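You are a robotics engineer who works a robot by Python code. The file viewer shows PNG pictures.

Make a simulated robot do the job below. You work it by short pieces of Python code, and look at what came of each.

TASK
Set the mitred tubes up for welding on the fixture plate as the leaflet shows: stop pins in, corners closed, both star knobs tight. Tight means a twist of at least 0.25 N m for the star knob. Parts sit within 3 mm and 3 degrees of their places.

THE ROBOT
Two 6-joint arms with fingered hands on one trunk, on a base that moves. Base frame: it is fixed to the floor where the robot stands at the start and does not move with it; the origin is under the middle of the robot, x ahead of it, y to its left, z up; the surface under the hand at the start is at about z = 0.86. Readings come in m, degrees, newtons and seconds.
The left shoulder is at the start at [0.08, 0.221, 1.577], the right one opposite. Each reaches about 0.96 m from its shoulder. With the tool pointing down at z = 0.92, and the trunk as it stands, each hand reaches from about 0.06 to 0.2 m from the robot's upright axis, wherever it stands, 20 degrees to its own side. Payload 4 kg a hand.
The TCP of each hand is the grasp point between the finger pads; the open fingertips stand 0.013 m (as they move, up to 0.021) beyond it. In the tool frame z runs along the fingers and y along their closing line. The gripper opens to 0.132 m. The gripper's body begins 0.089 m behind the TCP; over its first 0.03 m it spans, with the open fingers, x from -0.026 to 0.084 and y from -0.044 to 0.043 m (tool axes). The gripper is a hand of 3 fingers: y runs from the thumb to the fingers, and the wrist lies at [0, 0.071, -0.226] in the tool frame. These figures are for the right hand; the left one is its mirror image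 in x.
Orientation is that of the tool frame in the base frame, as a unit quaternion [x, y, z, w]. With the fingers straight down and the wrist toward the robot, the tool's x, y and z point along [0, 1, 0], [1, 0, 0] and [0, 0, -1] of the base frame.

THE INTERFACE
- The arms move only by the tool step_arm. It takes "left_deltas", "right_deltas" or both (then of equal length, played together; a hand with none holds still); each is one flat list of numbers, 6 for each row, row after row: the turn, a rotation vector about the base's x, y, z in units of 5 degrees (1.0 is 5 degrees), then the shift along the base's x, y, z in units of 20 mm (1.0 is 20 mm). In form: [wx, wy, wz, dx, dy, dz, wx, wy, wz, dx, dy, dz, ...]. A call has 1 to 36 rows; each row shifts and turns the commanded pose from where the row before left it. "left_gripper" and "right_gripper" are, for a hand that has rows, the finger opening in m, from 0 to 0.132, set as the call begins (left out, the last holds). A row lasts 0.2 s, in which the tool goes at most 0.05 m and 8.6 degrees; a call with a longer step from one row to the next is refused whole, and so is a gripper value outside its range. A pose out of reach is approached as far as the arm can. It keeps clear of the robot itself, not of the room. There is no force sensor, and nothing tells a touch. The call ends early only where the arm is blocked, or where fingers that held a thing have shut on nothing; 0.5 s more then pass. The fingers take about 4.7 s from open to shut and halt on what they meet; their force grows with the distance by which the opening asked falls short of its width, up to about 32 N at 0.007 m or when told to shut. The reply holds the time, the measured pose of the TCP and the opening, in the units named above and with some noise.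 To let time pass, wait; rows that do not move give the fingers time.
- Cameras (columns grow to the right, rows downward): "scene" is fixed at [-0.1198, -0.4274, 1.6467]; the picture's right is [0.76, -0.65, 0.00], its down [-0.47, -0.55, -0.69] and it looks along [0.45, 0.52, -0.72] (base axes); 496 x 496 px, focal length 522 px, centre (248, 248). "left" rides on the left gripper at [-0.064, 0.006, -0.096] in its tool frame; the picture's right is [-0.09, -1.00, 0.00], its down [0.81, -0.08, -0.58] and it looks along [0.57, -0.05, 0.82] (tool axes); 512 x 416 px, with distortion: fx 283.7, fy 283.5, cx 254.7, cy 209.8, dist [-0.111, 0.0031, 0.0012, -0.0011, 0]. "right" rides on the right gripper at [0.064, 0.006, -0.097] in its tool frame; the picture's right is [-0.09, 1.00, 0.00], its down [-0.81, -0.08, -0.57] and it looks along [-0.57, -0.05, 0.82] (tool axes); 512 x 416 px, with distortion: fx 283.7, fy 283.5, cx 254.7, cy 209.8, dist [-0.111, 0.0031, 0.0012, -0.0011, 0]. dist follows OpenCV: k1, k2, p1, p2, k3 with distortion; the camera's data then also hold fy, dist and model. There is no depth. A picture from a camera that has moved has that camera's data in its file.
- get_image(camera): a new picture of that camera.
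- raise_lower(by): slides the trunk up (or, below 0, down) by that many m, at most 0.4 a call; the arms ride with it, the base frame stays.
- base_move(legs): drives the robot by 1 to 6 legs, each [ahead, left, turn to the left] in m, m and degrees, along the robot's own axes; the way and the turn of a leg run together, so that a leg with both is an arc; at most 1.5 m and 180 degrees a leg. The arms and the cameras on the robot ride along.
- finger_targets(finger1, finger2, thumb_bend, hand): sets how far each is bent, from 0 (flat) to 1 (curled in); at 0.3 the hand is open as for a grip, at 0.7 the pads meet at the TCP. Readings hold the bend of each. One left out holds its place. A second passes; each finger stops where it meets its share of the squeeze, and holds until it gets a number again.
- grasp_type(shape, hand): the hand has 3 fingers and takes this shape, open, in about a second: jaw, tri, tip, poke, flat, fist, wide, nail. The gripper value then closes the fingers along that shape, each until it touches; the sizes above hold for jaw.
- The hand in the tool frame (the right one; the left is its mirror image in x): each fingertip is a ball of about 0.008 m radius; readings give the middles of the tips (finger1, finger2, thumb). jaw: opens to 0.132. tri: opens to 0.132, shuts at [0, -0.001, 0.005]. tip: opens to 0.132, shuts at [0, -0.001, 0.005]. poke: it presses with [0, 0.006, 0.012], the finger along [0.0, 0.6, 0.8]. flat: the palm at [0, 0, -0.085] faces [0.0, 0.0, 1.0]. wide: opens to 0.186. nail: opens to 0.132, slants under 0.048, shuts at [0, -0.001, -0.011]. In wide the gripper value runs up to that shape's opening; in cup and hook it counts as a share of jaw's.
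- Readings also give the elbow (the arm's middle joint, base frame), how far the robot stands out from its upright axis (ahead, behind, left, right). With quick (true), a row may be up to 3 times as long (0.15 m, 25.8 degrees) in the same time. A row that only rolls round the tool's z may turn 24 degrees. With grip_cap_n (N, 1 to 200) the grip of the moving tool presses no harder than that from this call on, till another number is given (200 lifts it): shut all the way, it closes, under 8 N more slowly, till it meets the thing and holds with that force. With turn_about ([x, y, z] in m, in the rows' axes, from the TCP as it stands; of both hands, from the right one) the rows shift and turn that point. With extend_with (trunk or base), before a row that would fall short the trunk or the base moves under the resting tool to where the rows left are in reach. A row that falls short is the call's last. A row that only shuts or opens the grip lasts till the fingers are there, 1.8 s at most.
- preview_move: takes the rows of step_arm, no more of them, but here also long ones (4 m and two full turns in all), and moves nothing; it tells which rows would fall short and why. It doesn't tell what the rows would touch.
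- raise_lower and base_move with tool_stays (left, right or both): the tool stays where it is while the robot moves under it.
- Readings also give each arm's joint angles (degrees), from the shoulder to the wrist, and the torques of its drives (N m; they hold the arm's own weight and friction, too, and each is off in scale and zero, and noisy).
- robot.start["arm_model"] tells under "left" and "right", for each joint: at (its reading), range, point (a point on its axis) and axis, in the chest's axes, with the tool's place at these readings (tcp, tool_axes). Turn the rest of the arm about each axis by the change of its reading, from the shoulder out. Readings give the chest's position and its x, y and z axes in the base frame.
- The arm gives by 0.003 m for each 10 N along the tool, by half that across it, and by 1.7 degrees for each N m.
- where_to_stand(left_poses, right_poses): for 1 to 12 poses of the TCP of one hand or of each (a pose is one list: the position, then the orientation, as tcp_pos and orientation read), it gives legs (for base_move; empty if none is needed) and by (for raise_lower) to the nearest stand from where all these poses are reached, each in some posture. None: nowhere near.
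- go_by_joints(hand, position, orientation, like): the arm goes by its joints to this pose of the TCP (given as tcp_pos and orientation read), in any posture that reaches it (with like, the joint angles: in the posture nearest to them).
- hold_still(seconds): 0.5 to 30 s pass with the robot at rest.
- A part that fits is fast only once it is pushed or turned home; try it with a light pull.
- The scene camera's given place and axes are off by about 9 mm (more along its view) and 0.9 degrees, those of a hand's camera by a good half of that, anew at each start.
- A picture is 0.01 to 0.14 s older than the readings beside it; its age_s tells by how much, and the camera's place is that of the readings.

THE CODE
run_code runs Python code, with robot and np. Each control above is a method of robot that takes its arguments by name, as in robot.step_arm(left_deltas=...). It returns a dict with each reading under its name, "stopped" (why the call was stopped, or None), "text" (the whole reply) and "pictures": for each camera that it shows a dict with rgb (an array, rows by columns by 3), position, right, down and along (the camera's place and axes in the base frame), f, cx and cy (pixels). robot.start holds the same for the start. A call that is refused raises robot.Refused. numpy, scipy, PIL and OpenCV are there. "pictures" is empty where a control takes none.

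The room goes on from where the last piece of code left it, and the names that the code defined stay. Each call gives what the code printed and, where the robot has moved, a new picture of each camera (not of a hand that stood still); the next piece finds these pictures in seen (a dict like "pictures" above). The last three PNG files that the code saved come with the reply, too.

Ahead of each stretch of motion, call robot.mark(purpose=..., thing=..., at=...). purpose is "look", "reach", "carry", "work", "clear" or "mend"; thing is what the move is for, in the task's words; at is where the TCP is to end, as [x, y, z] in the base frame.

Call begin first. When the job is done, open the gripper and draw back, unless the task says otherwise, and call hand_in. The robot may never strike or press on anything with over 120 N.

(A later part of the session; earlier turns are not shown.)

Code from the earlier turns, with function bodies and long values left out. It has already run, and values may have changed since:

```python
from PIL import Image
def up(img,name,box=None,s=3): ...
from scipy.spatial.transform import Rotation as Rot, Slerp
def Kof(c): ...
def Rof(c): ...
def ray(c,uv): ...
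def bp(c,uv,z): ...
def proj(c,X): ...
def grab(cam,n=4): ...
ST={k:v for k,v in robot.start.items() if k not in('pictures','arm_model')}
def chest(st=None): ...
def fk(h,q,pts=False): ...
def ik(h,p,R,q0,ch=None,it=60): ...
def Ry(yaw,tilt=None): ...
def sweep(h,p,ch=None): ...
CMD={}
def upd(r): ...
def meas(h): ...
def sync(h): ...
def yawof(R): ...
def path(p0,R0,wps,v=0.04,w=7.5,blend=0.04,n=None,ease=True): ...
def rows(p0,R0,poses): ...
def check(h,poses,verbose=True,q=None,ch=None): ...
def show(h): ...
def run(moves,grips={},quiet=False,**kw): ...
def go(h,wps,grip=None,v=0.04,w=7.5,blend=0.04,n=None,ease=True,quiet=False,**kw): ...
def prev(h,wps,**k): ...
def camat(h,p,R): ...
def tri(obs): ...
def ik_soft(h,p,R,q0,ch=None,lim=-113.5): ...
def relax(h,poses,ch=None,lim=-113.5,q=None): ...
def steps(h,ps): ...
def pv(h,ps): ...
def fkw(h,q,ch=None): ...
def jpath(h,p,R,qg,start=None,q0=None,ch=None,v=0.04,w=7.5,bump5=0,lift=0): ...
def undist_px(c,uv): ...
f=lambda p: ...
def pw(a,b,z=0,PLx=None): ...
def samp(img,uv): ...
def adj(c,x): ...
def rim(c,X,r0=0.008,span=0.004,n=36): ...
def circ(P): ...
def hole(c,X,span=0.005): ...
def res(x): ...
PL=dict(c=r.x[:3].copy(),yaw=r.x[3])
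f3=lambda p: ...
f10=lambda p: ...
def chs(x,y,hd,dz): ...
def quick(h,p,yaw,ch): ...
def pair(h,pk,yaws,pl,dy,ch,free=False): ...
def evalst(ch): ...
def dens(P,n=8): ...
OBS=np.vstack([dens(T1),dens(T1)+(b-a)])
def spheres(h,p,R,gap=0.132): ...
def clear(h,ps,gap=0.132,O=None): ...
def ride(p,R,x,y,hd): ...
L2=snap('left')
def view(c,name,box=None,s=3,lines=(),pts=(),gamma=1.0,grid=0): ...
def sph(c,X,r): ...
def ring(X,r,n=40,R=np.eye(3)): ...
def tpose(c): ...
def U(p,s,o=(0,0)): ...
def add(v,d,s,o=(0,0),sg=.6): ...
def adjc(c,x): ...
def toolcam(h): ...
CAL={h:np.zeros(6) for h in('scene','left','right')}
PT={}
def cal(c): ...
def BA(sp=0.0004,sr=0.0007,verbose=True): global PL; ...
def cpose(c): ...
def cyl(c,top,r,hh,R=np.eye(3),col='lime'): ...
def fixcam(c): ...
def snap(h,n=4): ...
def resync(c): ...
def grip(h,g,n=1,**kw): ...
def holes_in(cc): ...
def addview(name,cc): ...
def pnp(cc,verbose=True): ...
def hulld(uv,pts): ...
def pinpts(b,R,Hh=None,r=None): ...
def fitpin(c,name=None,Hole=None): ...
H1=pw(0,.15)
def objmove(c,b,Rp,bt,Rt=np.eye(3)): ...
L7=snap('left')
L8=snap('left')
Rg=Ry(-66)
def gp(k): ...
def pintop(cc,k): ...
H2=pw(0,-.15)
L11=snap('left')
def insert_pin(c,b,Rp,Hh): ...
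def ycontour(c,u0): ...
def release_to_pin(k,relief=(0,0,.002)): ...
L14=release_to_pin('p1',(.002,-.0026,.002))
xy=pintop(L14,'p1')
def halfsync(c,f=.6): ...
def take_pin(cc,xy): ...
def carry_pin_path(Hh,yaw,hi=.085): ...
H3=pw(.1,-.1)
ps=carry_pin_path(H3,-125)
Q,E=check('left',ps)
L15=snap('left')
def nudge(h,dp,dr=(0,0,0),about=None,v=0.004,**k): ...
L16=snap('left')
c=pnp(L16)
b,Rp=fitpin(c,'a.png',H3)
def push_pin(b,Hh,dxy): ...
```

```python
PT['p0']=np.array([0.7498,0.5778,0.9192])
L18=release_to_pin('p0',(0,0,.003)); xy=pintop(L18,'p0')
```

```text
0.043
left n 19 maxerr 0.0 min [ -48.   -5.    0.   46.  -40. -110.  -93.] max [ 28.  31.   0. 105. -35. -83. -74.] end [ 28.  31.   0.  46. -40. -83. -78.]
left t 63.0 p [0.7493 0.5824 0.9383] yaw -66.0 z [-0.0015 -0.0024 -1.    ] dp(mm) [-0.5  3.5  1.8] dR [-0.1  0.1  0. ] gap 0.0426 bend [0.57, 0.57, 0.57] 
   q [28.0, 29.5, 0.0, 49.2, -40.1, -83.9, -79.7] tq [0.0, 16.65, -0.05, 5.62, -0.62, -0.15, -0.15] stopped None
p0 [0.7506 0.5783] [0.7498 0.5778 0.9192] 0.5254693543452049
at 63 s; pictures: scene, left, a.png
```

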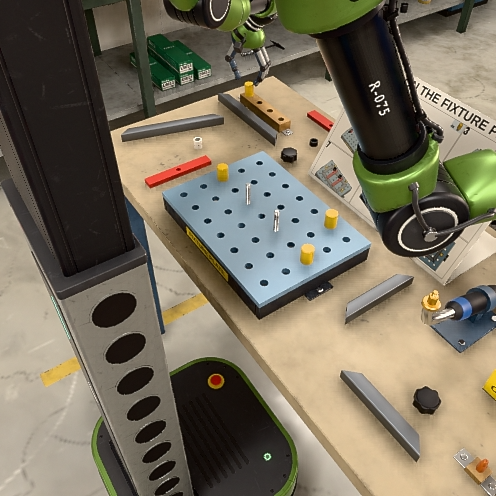

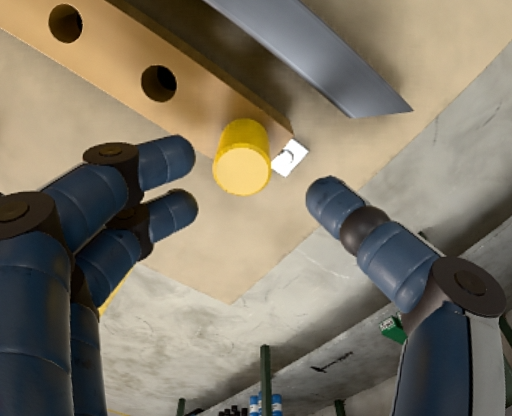

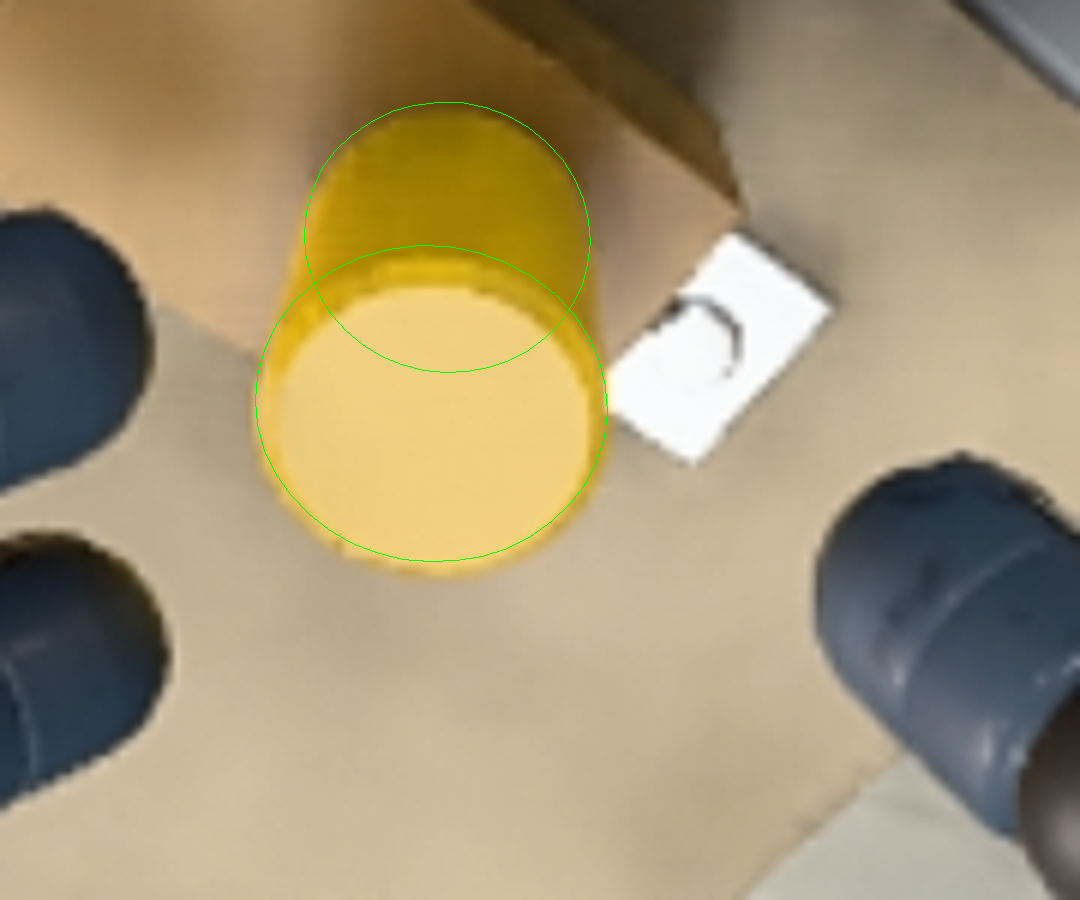

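```python
halfsync(L18,.6)
take_pin(L18,xy)
H4=pw(.1,.1); ps=carry_pin_path(H4,-100,.08); Q,E=check('left',ps); assert E.max()<1e-3
robot.mark(purpose='carry',thing='stop pin',at=list(H4+[0,0,.023]))
run({'left':ps})
L19=snap('left'); c=pnp(L19); b,Rp=fitpin(c,'a.png',H4)
```

```text
left t 64.1 p [0.7512 0.579  0.9099] yaw -66.0 z [-0.0039 -0.0008 -1.    ] dp(mm) [ 1.1 -0.4 -0.6] dR [-0.   0.2  0. ] gap 0.0426 bend [0.57, 0.57, 0.57] 
   q [27.6, 32.3, 0.0, 39.3, -40.8, -78.8, -74.8] tq [0.18, 17.7, 0.07, 5.05, -0.63, -0.08, -0.14] stopped None
   tips [[-0.0123, 0.0156, 0.0053], [0.0109, 0.0145, 0.0051], [-0.0001, -0.0169, 0.0029]]
0.0171
left n 18 maxerr 0.0001 min [ -19.  -14.    0.   41.  -41. -106.  -94.] max [ 28.  32.   0. 112. -36. -80. -76.] end [ -19.  -14.    0.  107.  -36. -103.  -78.]
left t 70.1 p [0.5316 0.2541 0.9623] yaw -99.6 z [-0.0125 -0.0531 -0.9985] dp(mm) [-1.5 -0.4  1.6] dR [-0.1  0.2  0.4] gap 0.0167 bend [0.66, 0.66, 0.64] 
   q [-19.7, -13.9, 0.0, 108.1, -36.1, -104.1, -77.9] tq [1.1, 4.29, 0.11, 6.5, -0.57, -0.08, -0.16] stopped None
pnp 6 [-0.1 -0.3 -0.9  0.2  0.1 -1.8] rms px 0.08
pin base [0.5303 0.252  0.94  ] axis [0.0079 0.0132 0.9999] in tool [-0.9  0.7 21.4] [0.2 2.3] med 0.23
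  tip-hole [-2.6 -0.7  9.8] base-hole [-2.4 -0.4 29.8]
at 70 s; pictures: scene, left, a.png
```

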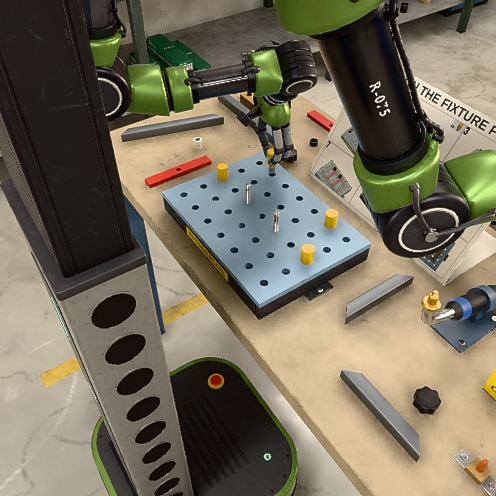

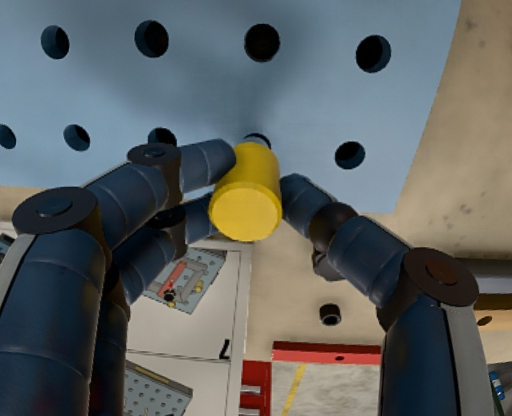

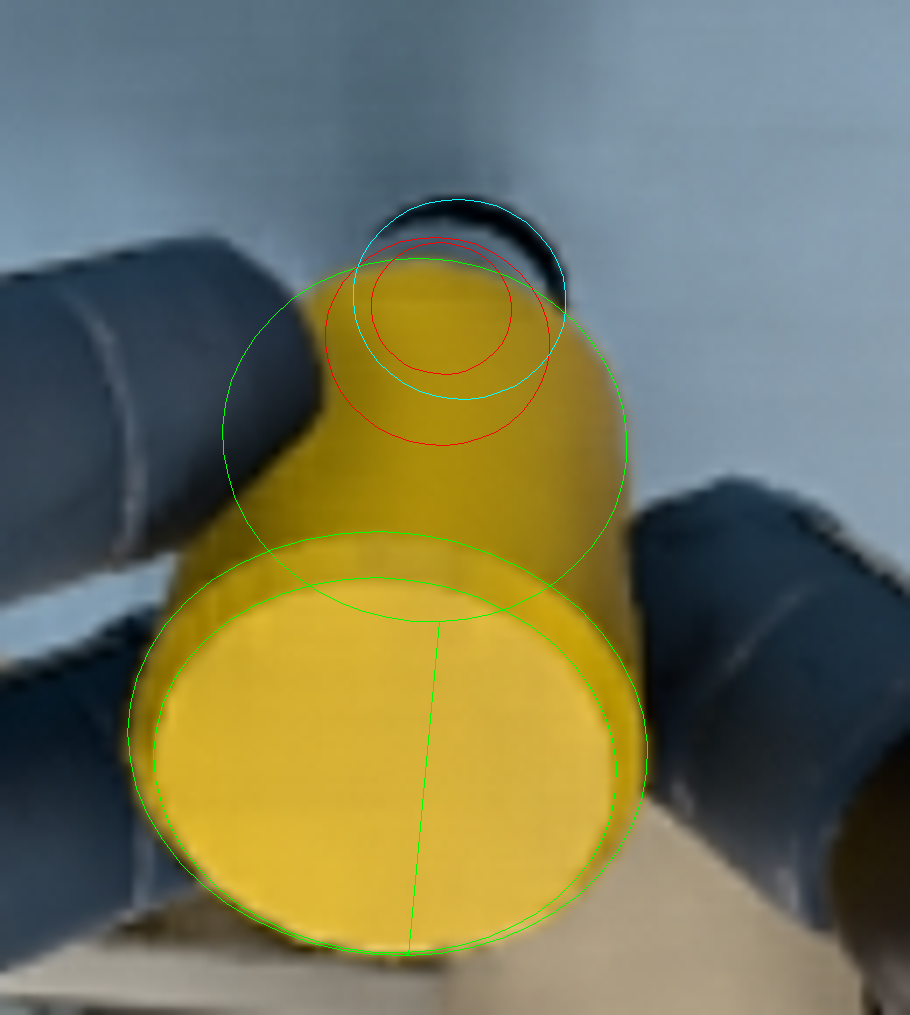

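```python
nudge('left',[.0019,.0007,-.006],v=.003)
L20=snap('left'); c=pnp(L20); b,Rp=fitpin(c,'b.png',H4)
d=(H4-(b-Rp[:,2]*.02))[:2]; assert np.linalg.norm(d)<.0016
L21=push_pin(b,H4,d*.85)
```

```text
left t 72.2 p [0.5342 0.2538 0.9558] yaw -100.1 z [-0.0125 -0.0511 -0.9986] dp(mm) [-0.8 -1.4  1.1] dR [ 0.   0.2 -0.1] gap 0.0167 bend [0.66, 0.66, 0.64] 
   q [-19.3, -13.5, 0.0, 106.6, -36.0, -102.8, -78.0] tq [0.77, 5.03, 0.08, 5.95, -0.67, -0.05, -0.18] stopped None
pnp 6 [ 0.2  0.4 -1.3  0.8 -0.2 -1.9] rms px 0.08
pin base [0.5332 0.2526 0.933 ] axis [0.0082 0.0126 0.9999] in tool [-0.9  0.7 21.3] [0.2 2.2] med 0.29
  tip-hole [ 0.3 -0.   2.8] base-hole [ 0.4  0.2 22.8]
left t 73.2 p [0.5357 0.2543 0.9483] yaw -100.1 z [-0.0125 -0.0511 -0.9986] dp(mm) [ 0.9 -1.   0.9] dR [ 0.   0.2 -0.1] gap 0.0167 bend [0.66, 0.66, 0.64] 
   q [-19.3, -13.5, 0.0, 105.4, -35.9, -101.8, -77.2] tq [1.06, 5.03, -0.13, 6.25, -0.67, -0.07, -0.19] stopped None
pnp 4 [-1.3  0.  -0.9  1.   0.5 -1.5] rms px 0.06
pin base [0.5329 0.2528 0.926 ] axis [0.0055 0.014  0.9999] in tool [-0.9  0.6 21.3] [-0.   2.1] med 0.26
  tip-hole [ 0.1  0.1 -4.3] base-hole [ 0.2  0.4 15.7]
left t 74.5 p [0.5335 0.254  0.9313] yaw -100.1 z [-0.0086 -0.0514 -0.9986] dp(mm) [-1.2 -1.1  2.7] dR [ 0.  -0.  -0.1] gap 0.0172 bend [0.66, 0.67, 0.64] 
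   q [-19.5, -13.2, 0.0, 102.4, -35.6, -99.7, -75.4] tq [0.47, 2.26, 0.07, 4.19, -0.29, -0.03, -0.08] stopped None
pnp 3 [ 0.2 -0.4 -0.   0.4 -0.4 -1.4] rms px 0.06
pin base [0.5329 0.2521 0.9106] axis [-0.0125  0.0065  0.9999] in tool [-0.8  0.4 20.8] [-0.7  2.7] med 0.18
  tip-hole [  0.4  -0.4 -19.6] base-hole [ 0.2 -0.3  0.4]
at 74 s; pictures: scene, left, b.png, a.png
```

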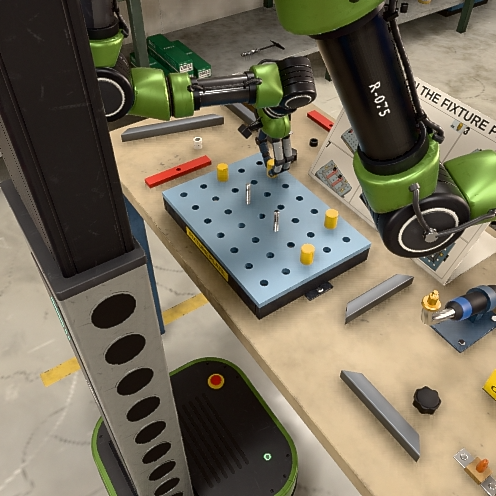

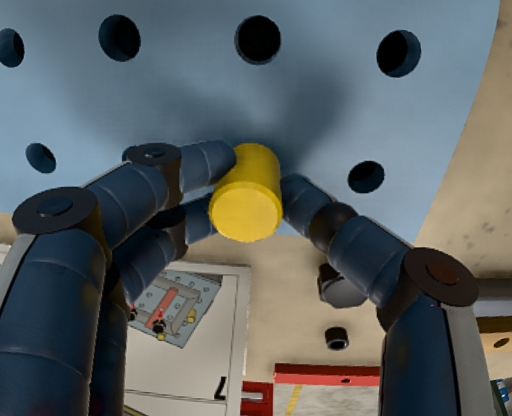

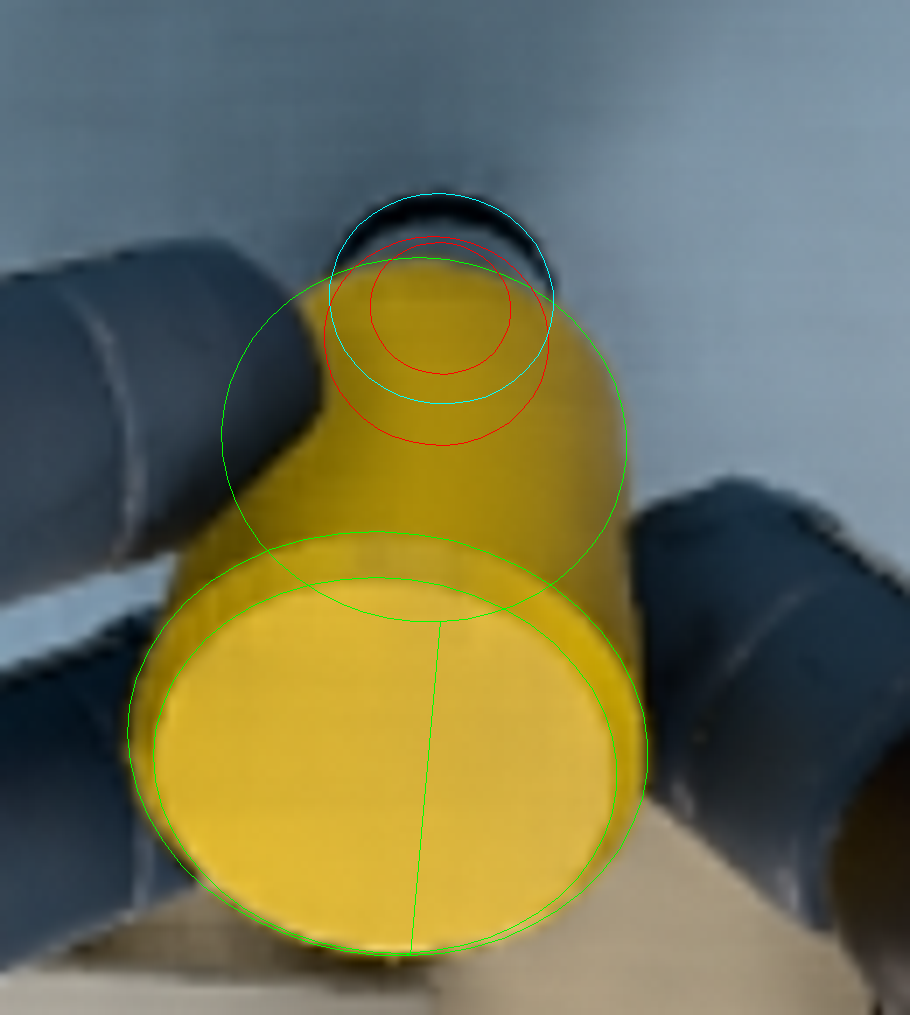

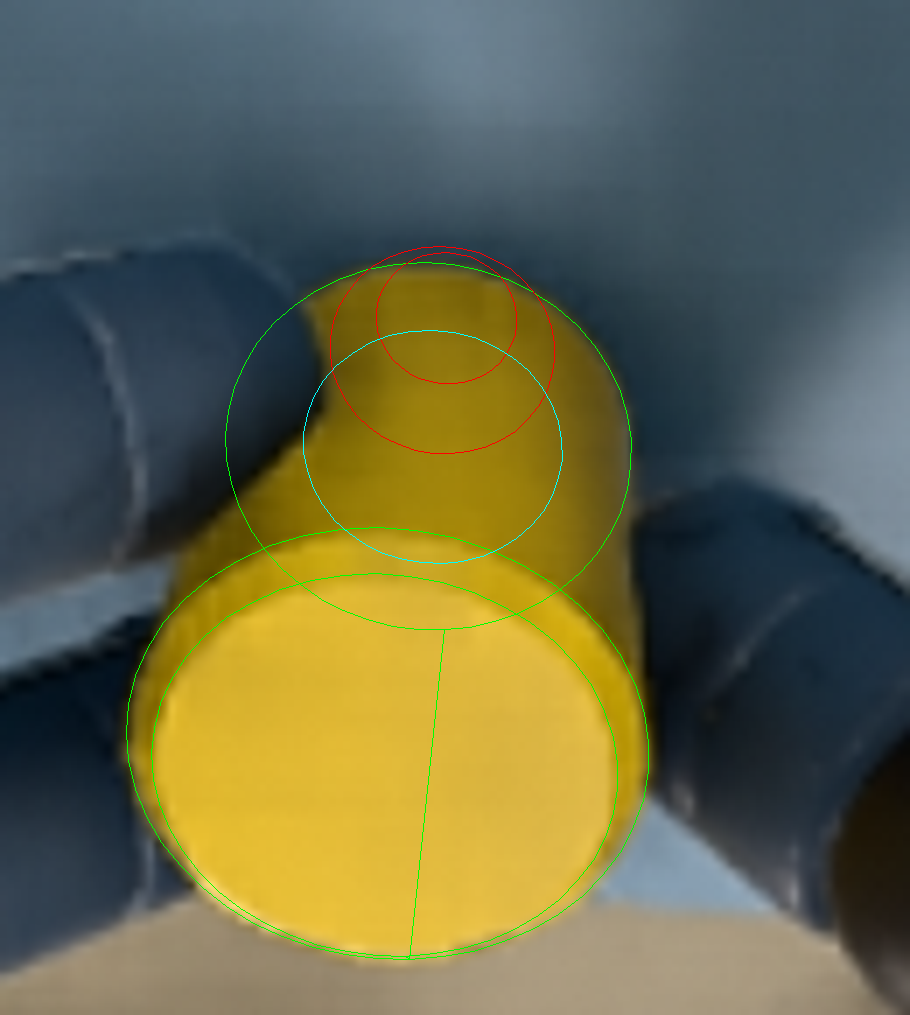

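```python
for n,cc in dict(L7=L7,L8=L8,L11=L11,L15=L15,L16=L16,L19=L19,L20=L20).items(): addview(n,cc)
BA(sp=0.0006,sr=0.001)
tc=adjc(toolcam('left'),CAL['left'])
def onx(c,uv,x):
    d=ray(c,uv)[0]; return c['position']+d*(x-c['position'][0])/d[0]
print('gap42: f1 joint',onx(tc,(110,151),-.021),'mid',onx(tc,(13,208),-.023),'thumb joint',onx(tc,(364,232),0),'th mid',onx(tc,(476,283),-.012))
print('gap17: f1 joint',onx(tc,(150,152),-.021),'mid',onx(tc,(55,207),-.023),'thumb joint',onx(tc,(333,228),0),onx(tc,(444,273),-.012))
TW=0.025
def tube_pts(x,L):
    # x: centre of section (x,y), bottom z, azimuth of the outer (long) face normal [, pitch, roll]
    R=Rot.from_euler('z',x[3],degrees=True).as_matrix()
    if len(x)>4: R=R@Rot.from_rotvec(np.radians([x[4],x[5],0])).as_matrix()
    q=np.array([[TW/2,-L/2],[TW/2,L/2],[-TW/2,L/2-TW],[-TW/2,-L/2+TW]])
    P=np.vstack([np.c_[q,np.full(4,TW/2)],np.c_[q,np.full(4,-TW/2)]]); return P@R.T+np.r_[x[:2],x[2]+TW/2]
EDG=[(0,1),(1,2),(2,3),(3,0),(4,5),(5,6),(6,7),(7,4),(0,4),(1,5),(2,6),(3,7)]
def wire(c,P,col='lime',ed=EDG): return [(proj(c,np.linspace(P[a],P[b],16)),col) for a,b in ed]
for k in ('Bt1','Bt2','Bi1','Bi2','At','Ai','At2','blk','Ab'): print(k,PT[k])
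ZT=0.8605; LL=0.272; LS=0.172
def from_tips(a,b):
    d=(b-a)[:2]; d/=np.linalg.norm(d); n=np.array([d[1],-d[0]]); return np.r_[(a+b)[:2]/2-n*TW/2,ZT,np.degrees(np.arctan2(n[1],n[0]))]
TB=from_tips(PT['Bt2'],PT['Bt1']); TA=from_tips(PT['At2'],PT['At']); print(TB,TA)
c=cal(L2); view(c,'a.png',(190,0,512,240),4.5,wire(c,tube_pts(TB,LL))+wire(c,tube_pts(TA,LL)))
c=cal(L14); view(c,'b.png',(100,0,512,240),3.5,wire(c,tube_pts(TB,LL)))
```

```text
L7 {(-1, 1): ([0.9, -0.5], np.float64(7.99)), (-1, 2): ([0.8, -0.6], np.float64(8.03)), (2, 2): ([0.2, -0.5], np.float64(7.86)), (2, 3): ([0.1, -0.6], np.float64(7.81))}
L8 {(-1, 2): ([0.8, 1.2], np.float64(8.01)), (1, 3): ([-0.1, 0.9], np.float64(7.94)), (2, 1): ([-0.3, 1.5], np.float64(7.85)), (2, 2): ([-0.4, 1.2], np.float64(7.84)), (2, 3): ([-0.5, 0.9], np.float64(7.83))}
L11 {(-1, -3): ([0.8, 0.1], np.float64(7.99)), (0, -2): ([0.7, 0.2], np.float64(7.99)), (1, -2): ([0.6, 0.2], np.float64(7.95)), (1, -1): ([0.6, 0.1], np.float64(7.99)), (2, -2): ([0.3, 0.2], np.float64(7.92)), (2, -1): ([0.4, 0.1], np.float64(7.93))}
L15 {(1, -3): ([-0.1, -0.2], np.float64(8.0)), (1, -2): ([0.0, -0.2], np.float64(8.03)), (2, -1): ([0.1, -0.3], np.float64(8.0)), (2, 0): ([0.2, -0.4], np.float64(8.01))}
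L16 {(1, -3): ([1.4, -0.7], np.float64(8.01)), (1, -2): ([1.5, -0.6], np.float64(8.02)), (2, -1): ([1.5, -0.5], np.float64(8.04)), (2, 0): ([1.5, -0.5], np.float64(8.04))}
L19 {(1, 0): ([0.3, -0.4], np.float64(8.09)), (1, 1): ([0.3, -0.0], np.float64(8.1)), (1, 2): ([0.2, 0.2], np.float64(8.02)), (1, 3): ([0.2, 0.7], np.float64(8.08)), (2, 0): ([0.6, -0.4], np.float64(8.02)), (2, 3): ([0.4, 0.6], np.float64(8.04))}
L20 {(1, 0): ([-0.1, -1.7], np.float64(8.12)), (1, 1): ([-0.1, -1.1], np.float64(8.14)), (1, 2): ([-0.2, -0.6], np.float64(8.03)), (1, 3): ([-0.2, -0.0], np.float64(8.13)), (2, 0): ([0.4, -1.7], np.float64(8.08)), (2, 3): ([0.2, -0.1], np.float64(8.08))}
cost 64.65294102050937 PL {'c': array([0.4214, 0.1652, 0.9108]), 'yaw': np.float64(-7.071343560597456)} [0.0004 0.0003 0.0014 0.0679]
scene [-0.0118 -0.0042  0.0044 -0.0019  0.0055  0.0039] sd [0.0017 0.0016 0.0015 0.0012 0.0014 0.0013]
left [ 0.0012  0.0023  0.0104 -0.0009  0.0031 -0.0069] sd [0.0004 0.0008 0.0012 0.0011 0.0011 0.0011]
right [ 0.0022 -0.0018  0.0108 -0.0027  0.0074 -0.0025] sd [0.0006 0.0009 0.0012 0.0032 0.0029 0.0021]
tips [-0.0005  0.0007] [ 0.5 -0.7  0.5  0.1  0.1  1.   0.7 -0.9 -0.3 -0.1 -0.4  0.6]
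S0 57 rms 0.36 max 2.85 
L0 2 rms 0.18 max 0.32 [ 0.  -0.1  0.   0.1 -0.  -0. ]
L1 20 rms 0.29 max 0.92 [-0.2 -0.1 -0.3  0.  -0.2 -0.1]
L2 14 rms 0.36 max 0.94 [-0.2 -0.1  0.3  0.2 -0.1 -0.8]
R0 10 rms 0.13 max 0.32 [-0.3 -0.   0.   0.1 -0.2  0.1]
R1 6 rms 0.24 max 0.35 [ 0.4  0.1  0.3 -0.3  0.4 -0.1]
L3 6 rms 0.48 max 1.01 [ 0.1  0.3 -0.2 -0.1  0.2  0.3]
L4 2 rms 0.21 max 0.27 [ 0.1 -0.1 -0.1  0.1  0.1  0.1]
L6 5 rms 0.05 max 0.12 [ 0.1  0.7  0.4 -0.2  0.2 -0.3]
L7 4 rms 0.06 max 0.11 [ 0.4 -0.1 -0.8  0.   0.2  0. ]
L8 5 rms 0.08 max 0.16 [-0.8  0.4 -0.7  0.   0.  -0.6]
L11 6 rms 0.07 max 0.12 [-0.4  0.2 -0.1 -0.3 -0.1  0.2]
L15 4 rms 0.11 max 0.20 [ 0.2  0.3  0.1 -0.2  0.7 -1.1]
L16 4 rms 0.03 max 0.08 [-0.1 -0.9 -0.4  0.3 -0.  -0. ]
L19 6 rms 0.09 max 0.15 [-0.3 -0.3  0.8  0.  -0.6  0.8]
L20 6 rms 0.10 max 0.18 [ 0.5 -0.3  1.3 -0.  -0.4  1.2]
gap42: f1 joint [-0.021   0.0431 -0.0146] mid [-0.023   0.0494 -0.0474] thumb joint [ 0.     -0.0387 -0.0159] th mid [-0.012  -0.0539 -0.0483]
gap17: f1 joint [-0.021   0.0317 -0.0133] mid [-0.023   0.0409 -0.0458] thumb joint [ 0.     -0.0278 -0.0151] [-0.012  -0.0462 -0.0453]
Bt1 [0.6593 0.3749 0.8844]
Bt2 [0.6911 0.6437 0.8855]
Bi1 [0.6855 0.3946 0.8847]
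Bi2 [0.7118 0.6204 0.8834]
At [0.6254 0.5399 0.8852]
Ai [0.6131 0.5695 0.8857]
At2 [0.3769 0.6465 0.8837]
blk [0.7105 0.4129 0.8865]
Ab [0.6251 0.5391 0.8641]
[  0.6876   0.5079   0.8605 173.2422] [   0.5061    0.6047    0.8605 -113.2261]
at 74 s; pictures: a.png, b.png
```

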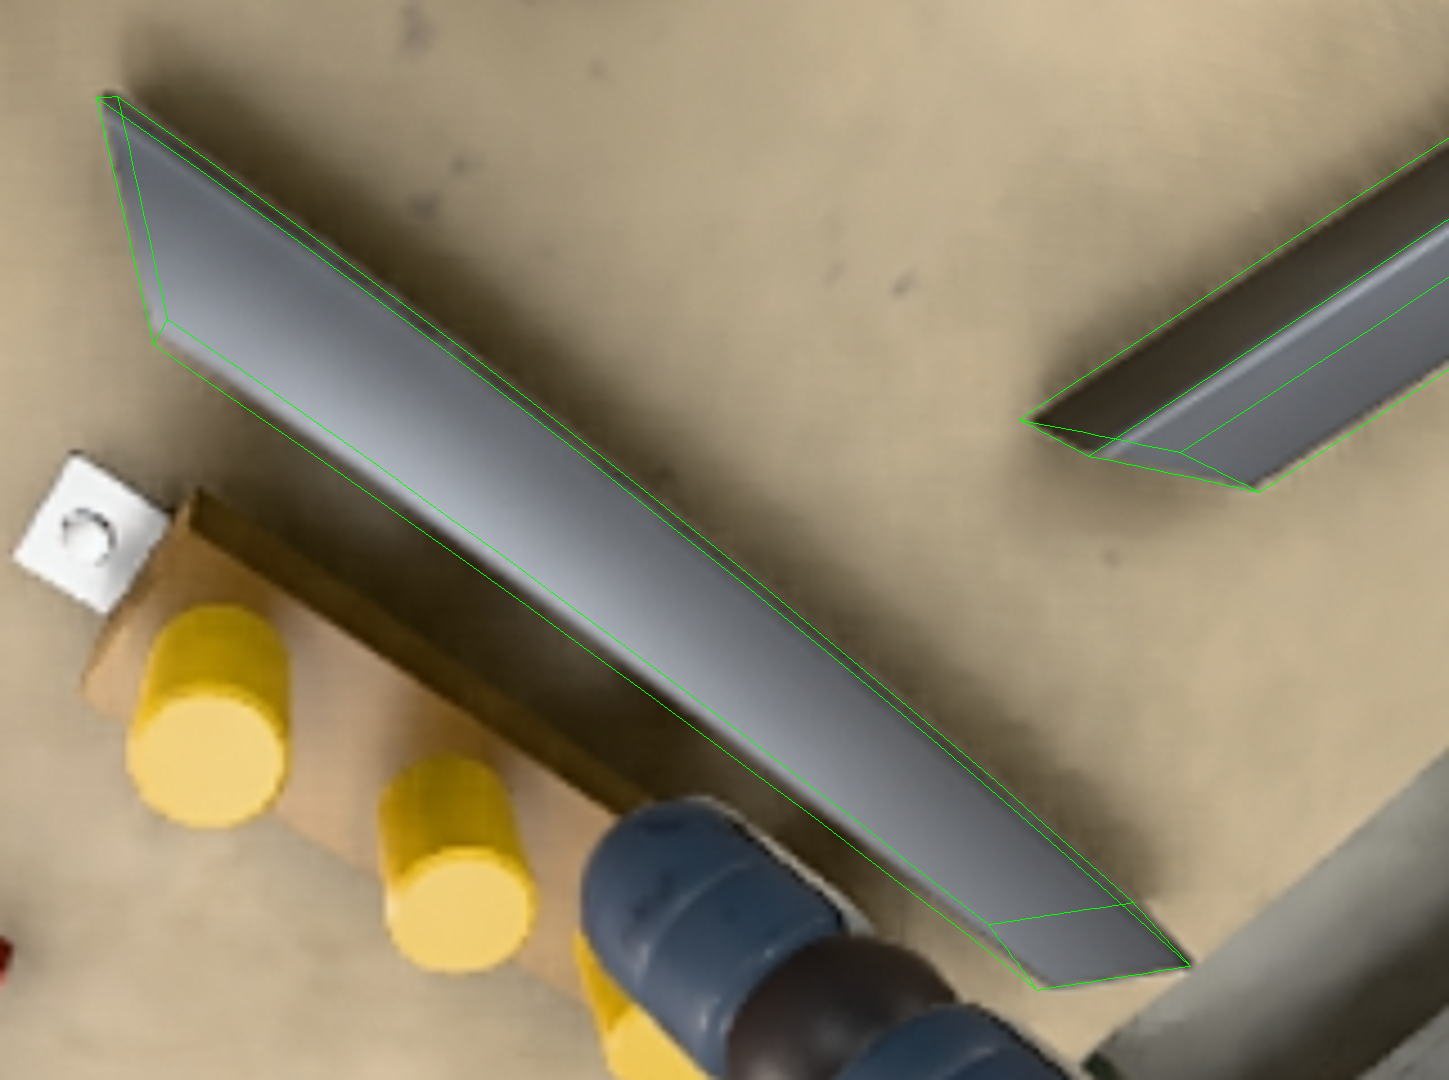

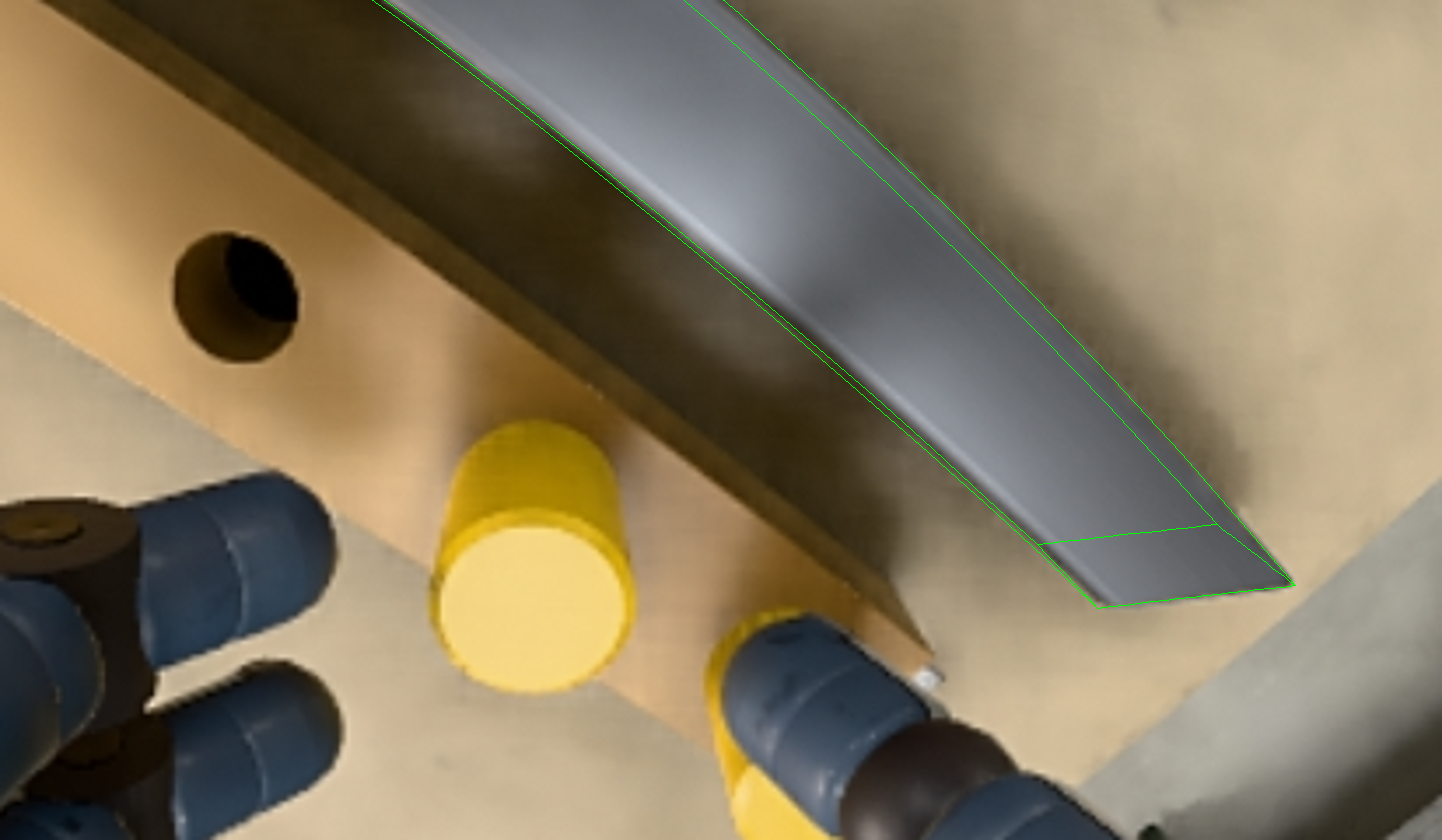

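```python
from scipy.spatial import cKDTree
ZP=PL['c'][2]
def tilt(yaw,t): return Ry(yaw)@Rot.from_euler('x',-t,degrees=True).as_matrix()   # t>0: wrist leans to the thumb side
print(tilt(0,6)@[0,.071,-.226])
lf0=np.array([0.645,0.245,0.86]); lf1=np.array([0.594,-0.185,0.86]); lup=np.array([0.497,-0.06,0.866])*0.30
LEAF=np.array([lf0+(lf1-lf0)*s+lup*t for s in np.linspace(0,1,44) for t in np.linspace(0,1,31)])
STUD=np.vstack([ring(pw(0,b,z),.005,8) for b in(-.05,.05) for z in np.linspace(0,.055,12)])
PINO=np.vstack([ring(Hh+[0,0,z],r,12) for Hh in(H1,H2,H3,H4) for z in np.linspace(0,.035,8) for r in (.0125,.005)])
PLO=np.array([pw(a,b) for a in np.linspace(-.135,.135,28) for b in np.linspace(-.185,.185,38)])
TREES={k:cKDTree(v) for k,v in dict(leaf=LEAF,stud=STUD,pin=PINO,plate=PLO,torch=OBS).items()}
def edgepts(P,ed=EDG): return np.vstack([np.linspace(P[a],P[b],28) for a,b in ed])
def clr(h,ps,held=None,gap=.03,skip=0):
    D=[]
    for i in range(len(ps)-1):
        sl=Slerp([0,1],Rot.from_matrix([ps[i][1],ps[i+1][1]]))
        D+=[(ps[i][0]*(1-s)+ps[i+1][0]*s,sl(s).as_matrix()) for s in (0,.33,.67)]
    D.append(ps[-1]); o={}
    for k,T in TREES.items():
        a=[min(T.query(c)[0]-r for c,r in spheres(h,p,R,gap)) for p,R in D]; o[k]='hand %d@%d'%(min(a)*1e3,np.argmin(a)//3)
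        if held is not None:
            a=[T.query(held@R.T+p)[0].min() for p,R in D]; o[k]+=' part %d@%d'%(min(a)*1e3,np.argmin(a)//3)
    print(o)
RB=tilt(TB[3]-180,6); nB=np.array([np.cos(np.radians(TB[3]-180)),np.sin(np.radians(TB[3]-180)),0])
def gB(off,hh,yt=.0255):  # finger tip centre 'off' beyond the tube axis, hh under the top
    return np.r_[TB[:2],ZT+TW-hh]+nB*off-RB@[0,yt,.005]
hov=gB(.0222,-.016); print(hov,gB(.0165,.0085))
p0=CMD['left'][0]+[0,0,.002]
psA=path(p0,CMD['left'][1],[(np.r_[p0[:2],.98],None),([.61,.39,.955],tilt(-45,5)),(hov+[0,0,.025],RB),(hov,RB)],blend=.025); check('left',psA); clr('left',psA,gap=.036)
g=gB(.0165,.0085); held=(edgepts(tube_pts(TB-np.r_[nB[:2]*.009,0,0],LL))-g)@RB
RF=tilt(PL['yaw']-180,6); tf=pw(.072,0,g[2]-ZT)
psB=path(g,RB,[(g+[-.005,0,.05],None),([.58,.43,.985],tilt(-85,6)),([.51,.29,1.005],tilt(-150,6)),(np.r_[tf[:2],1.0]-[.008,0,0],RF),(tf+[-.006,0,.02],RF)],blend=.03); check('left',psB); clr('left',psB,held)
```

```text
[0.047  0.     0.2322]
[0.684  0.5083 0.9038] [0.6783 0.509  0.8793]
left n 16 maxerr 0.0036 min [ -18.  -13.    0.   56.  -36. -115.  -81.] max [  28.   22.    0.  109.  -15. -102.  -28.] end [  28.   22.    0.   56.  -15. -108.  -28.]
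{'leaf': 'hand 98@5', 'stud': 'hand 70@0', 'pin': 'hand -11@0', 'plate': 'hand 14@0', 'torch': 'hand 392@0'}
left n 29 maxerr 0.0 min [ -35.  -25.    0.   56.  -34. -114. -142.] max [ 29.  21.   0. 124. -16. -64. -28.] end [ -35.  -21.    0.  112.  -21.  -64. -139.]
{'leaf': 'hand 132@28 part 61@17', 'stud': 'hand 29@28 part 46@25', 'pin': 'hand 38@22 part 9@28', 'plate': 'hand 14@28 part 20@28', 'torch': 'hand 341@28 part 261@27'}
at 74 s; pictures: none, as the robot has not moved
```

```python
robot.mark(purpose='clear',thing='stop pin',at=list(p0+[0,0,.05]))
run({'left':[(p0,CMD['left'][1])]*3},{'left':0.036},quiet=True); print(ST['left_finger_gap'])
psA=path(*CMD['left'],[(np.r_[p0[:2],.98],None),([.61,.39,.95],tilt(-50,7)),(hov+[0,0,.025],RB),(hov,RB)],blend=.025); Q,E=check('left',psA); assert E.max()<1e-3
robot.mark(purpose='reach',thing='long mitred tube',at=list(g))
run({'left':psA}); print(ST['left_fingertips'])
L22=snap('left'); c=cal(L22)
RK=np.array([[0.7105,0.4129,0.8862],[0.7105+.19*.1235,0.4129+.19*.9923,0.8862]])
view(c,'a.png',None,3,wire(c,tube_pts(TB,LL))+wire(c,RK,'cyan',[(0,1)]))
```

```text
0.0354
left n 16 maxerr 0.0 min [ -18.  -13.    0.   56.  -36. -114.  -81.] max [  28.   22.    0.  109.  -15. -102.  -28.] end [  28.   22.    0.   56.  -15. -108.  -28.]
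left t 79.3 p [0.6855 0.5064 0.9019] yaw -6.5 z [ 0.1039 -0.0144 -0.9945] dp(mm) [ 1.5 -1.9 -1.9] dR [-0.1  0.   0.3] gap 0.0359 bend [0.59, 0.59, 0.59] 
   q [28.1, 20.8, 0.0, 57.6, -15.2, -108.8, -27.7] tq [-0.03, 14.42, 0.13, 4.89, -0.23, -0.33, -0.11] stopped None
[[-0.0122, 0.0263, 0.0049], [0.0121, 0.0258, 0.0046], [0.0002, -0.0265, 0.0038]]
at 79 s; pictures: scene, left, a.png
```

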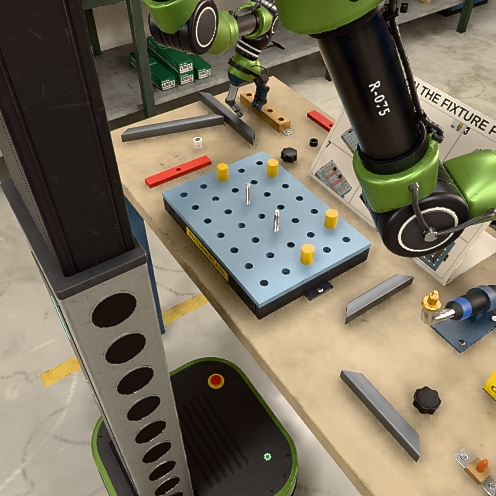

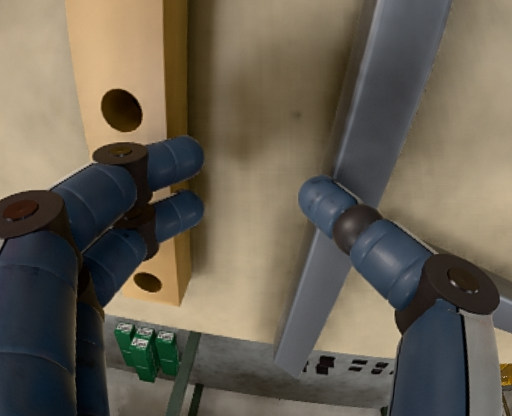

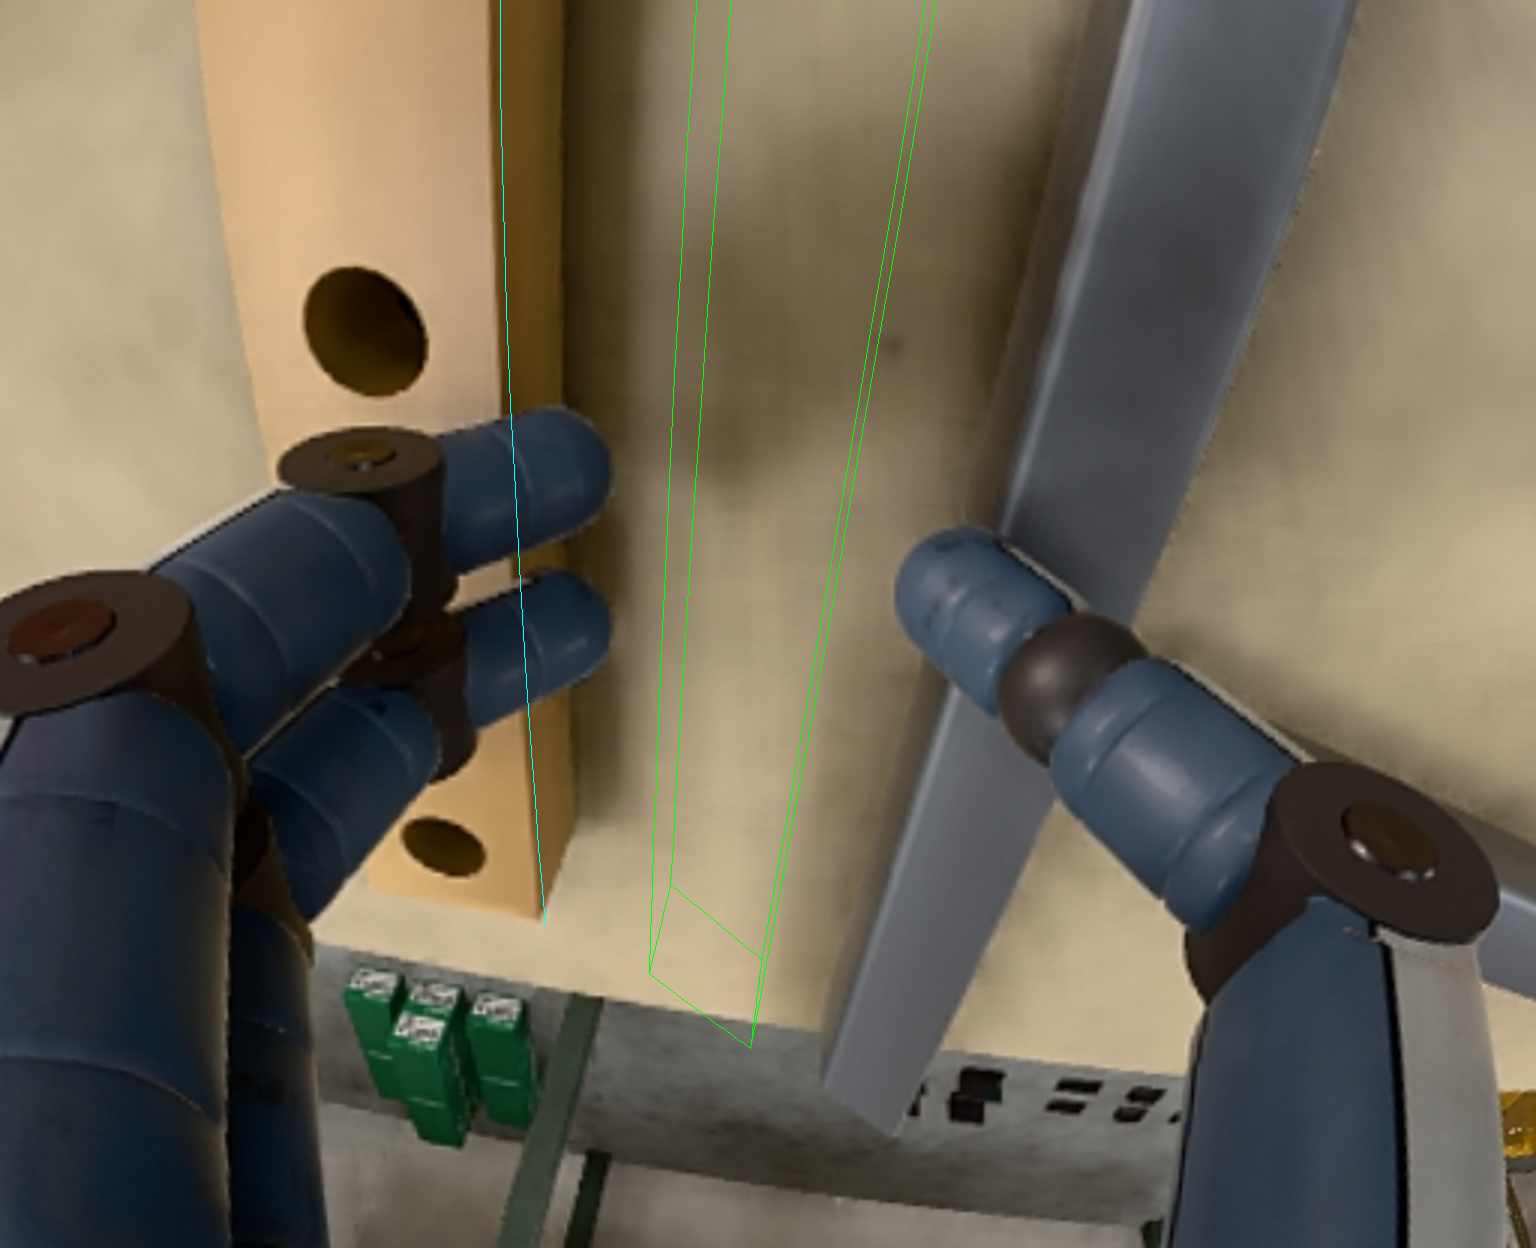

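```python
S4=grab('scene',6); S4['h']='scene'; cs=cal(S4)
view(cs,'a.png',(110,70,330,190),6.5,wire(cs,tube_pts(TB,LL))+wire(cs,tube_pts(TA,LL)))
ims=[]
for cc in (L19,L21):
    c=cal(cc); ims.append(np.array(view(c,None,(370,200,512,360),5,wire(c,tube_pts(TB,LL))+wire(c,RK,'cyan',[(0,1)]))))
Image.fromarray(np.hstack(ims)).save('b.png')
print([np.round(p,3).tolist() for p,R in psA])
```

```text
[[0.535, 0.255, 0.951], [0.539, 0.262, 0.974], [0.548, 0.278, 0.975], [0.559, 0.298, 0.97], [0.57, 0.318, 0.966], [0.581, 0.338, 0.961], [0.592, 0.359, 0.957], [0.604, 0.379, 0.953], [0.616, 0.399, 0.949], [0.628, 0.419, 0.945], [0.641, 0.44, 0.941], [0.654, 0.46, 0.937], [0.666, 0.48, 0.934], [0.678, 0.499, 0.929], [0.684, 0.508, 0.916], [0.684, 0.508, 0.904]]
at 79 s; pictures: a.png, b.png
```

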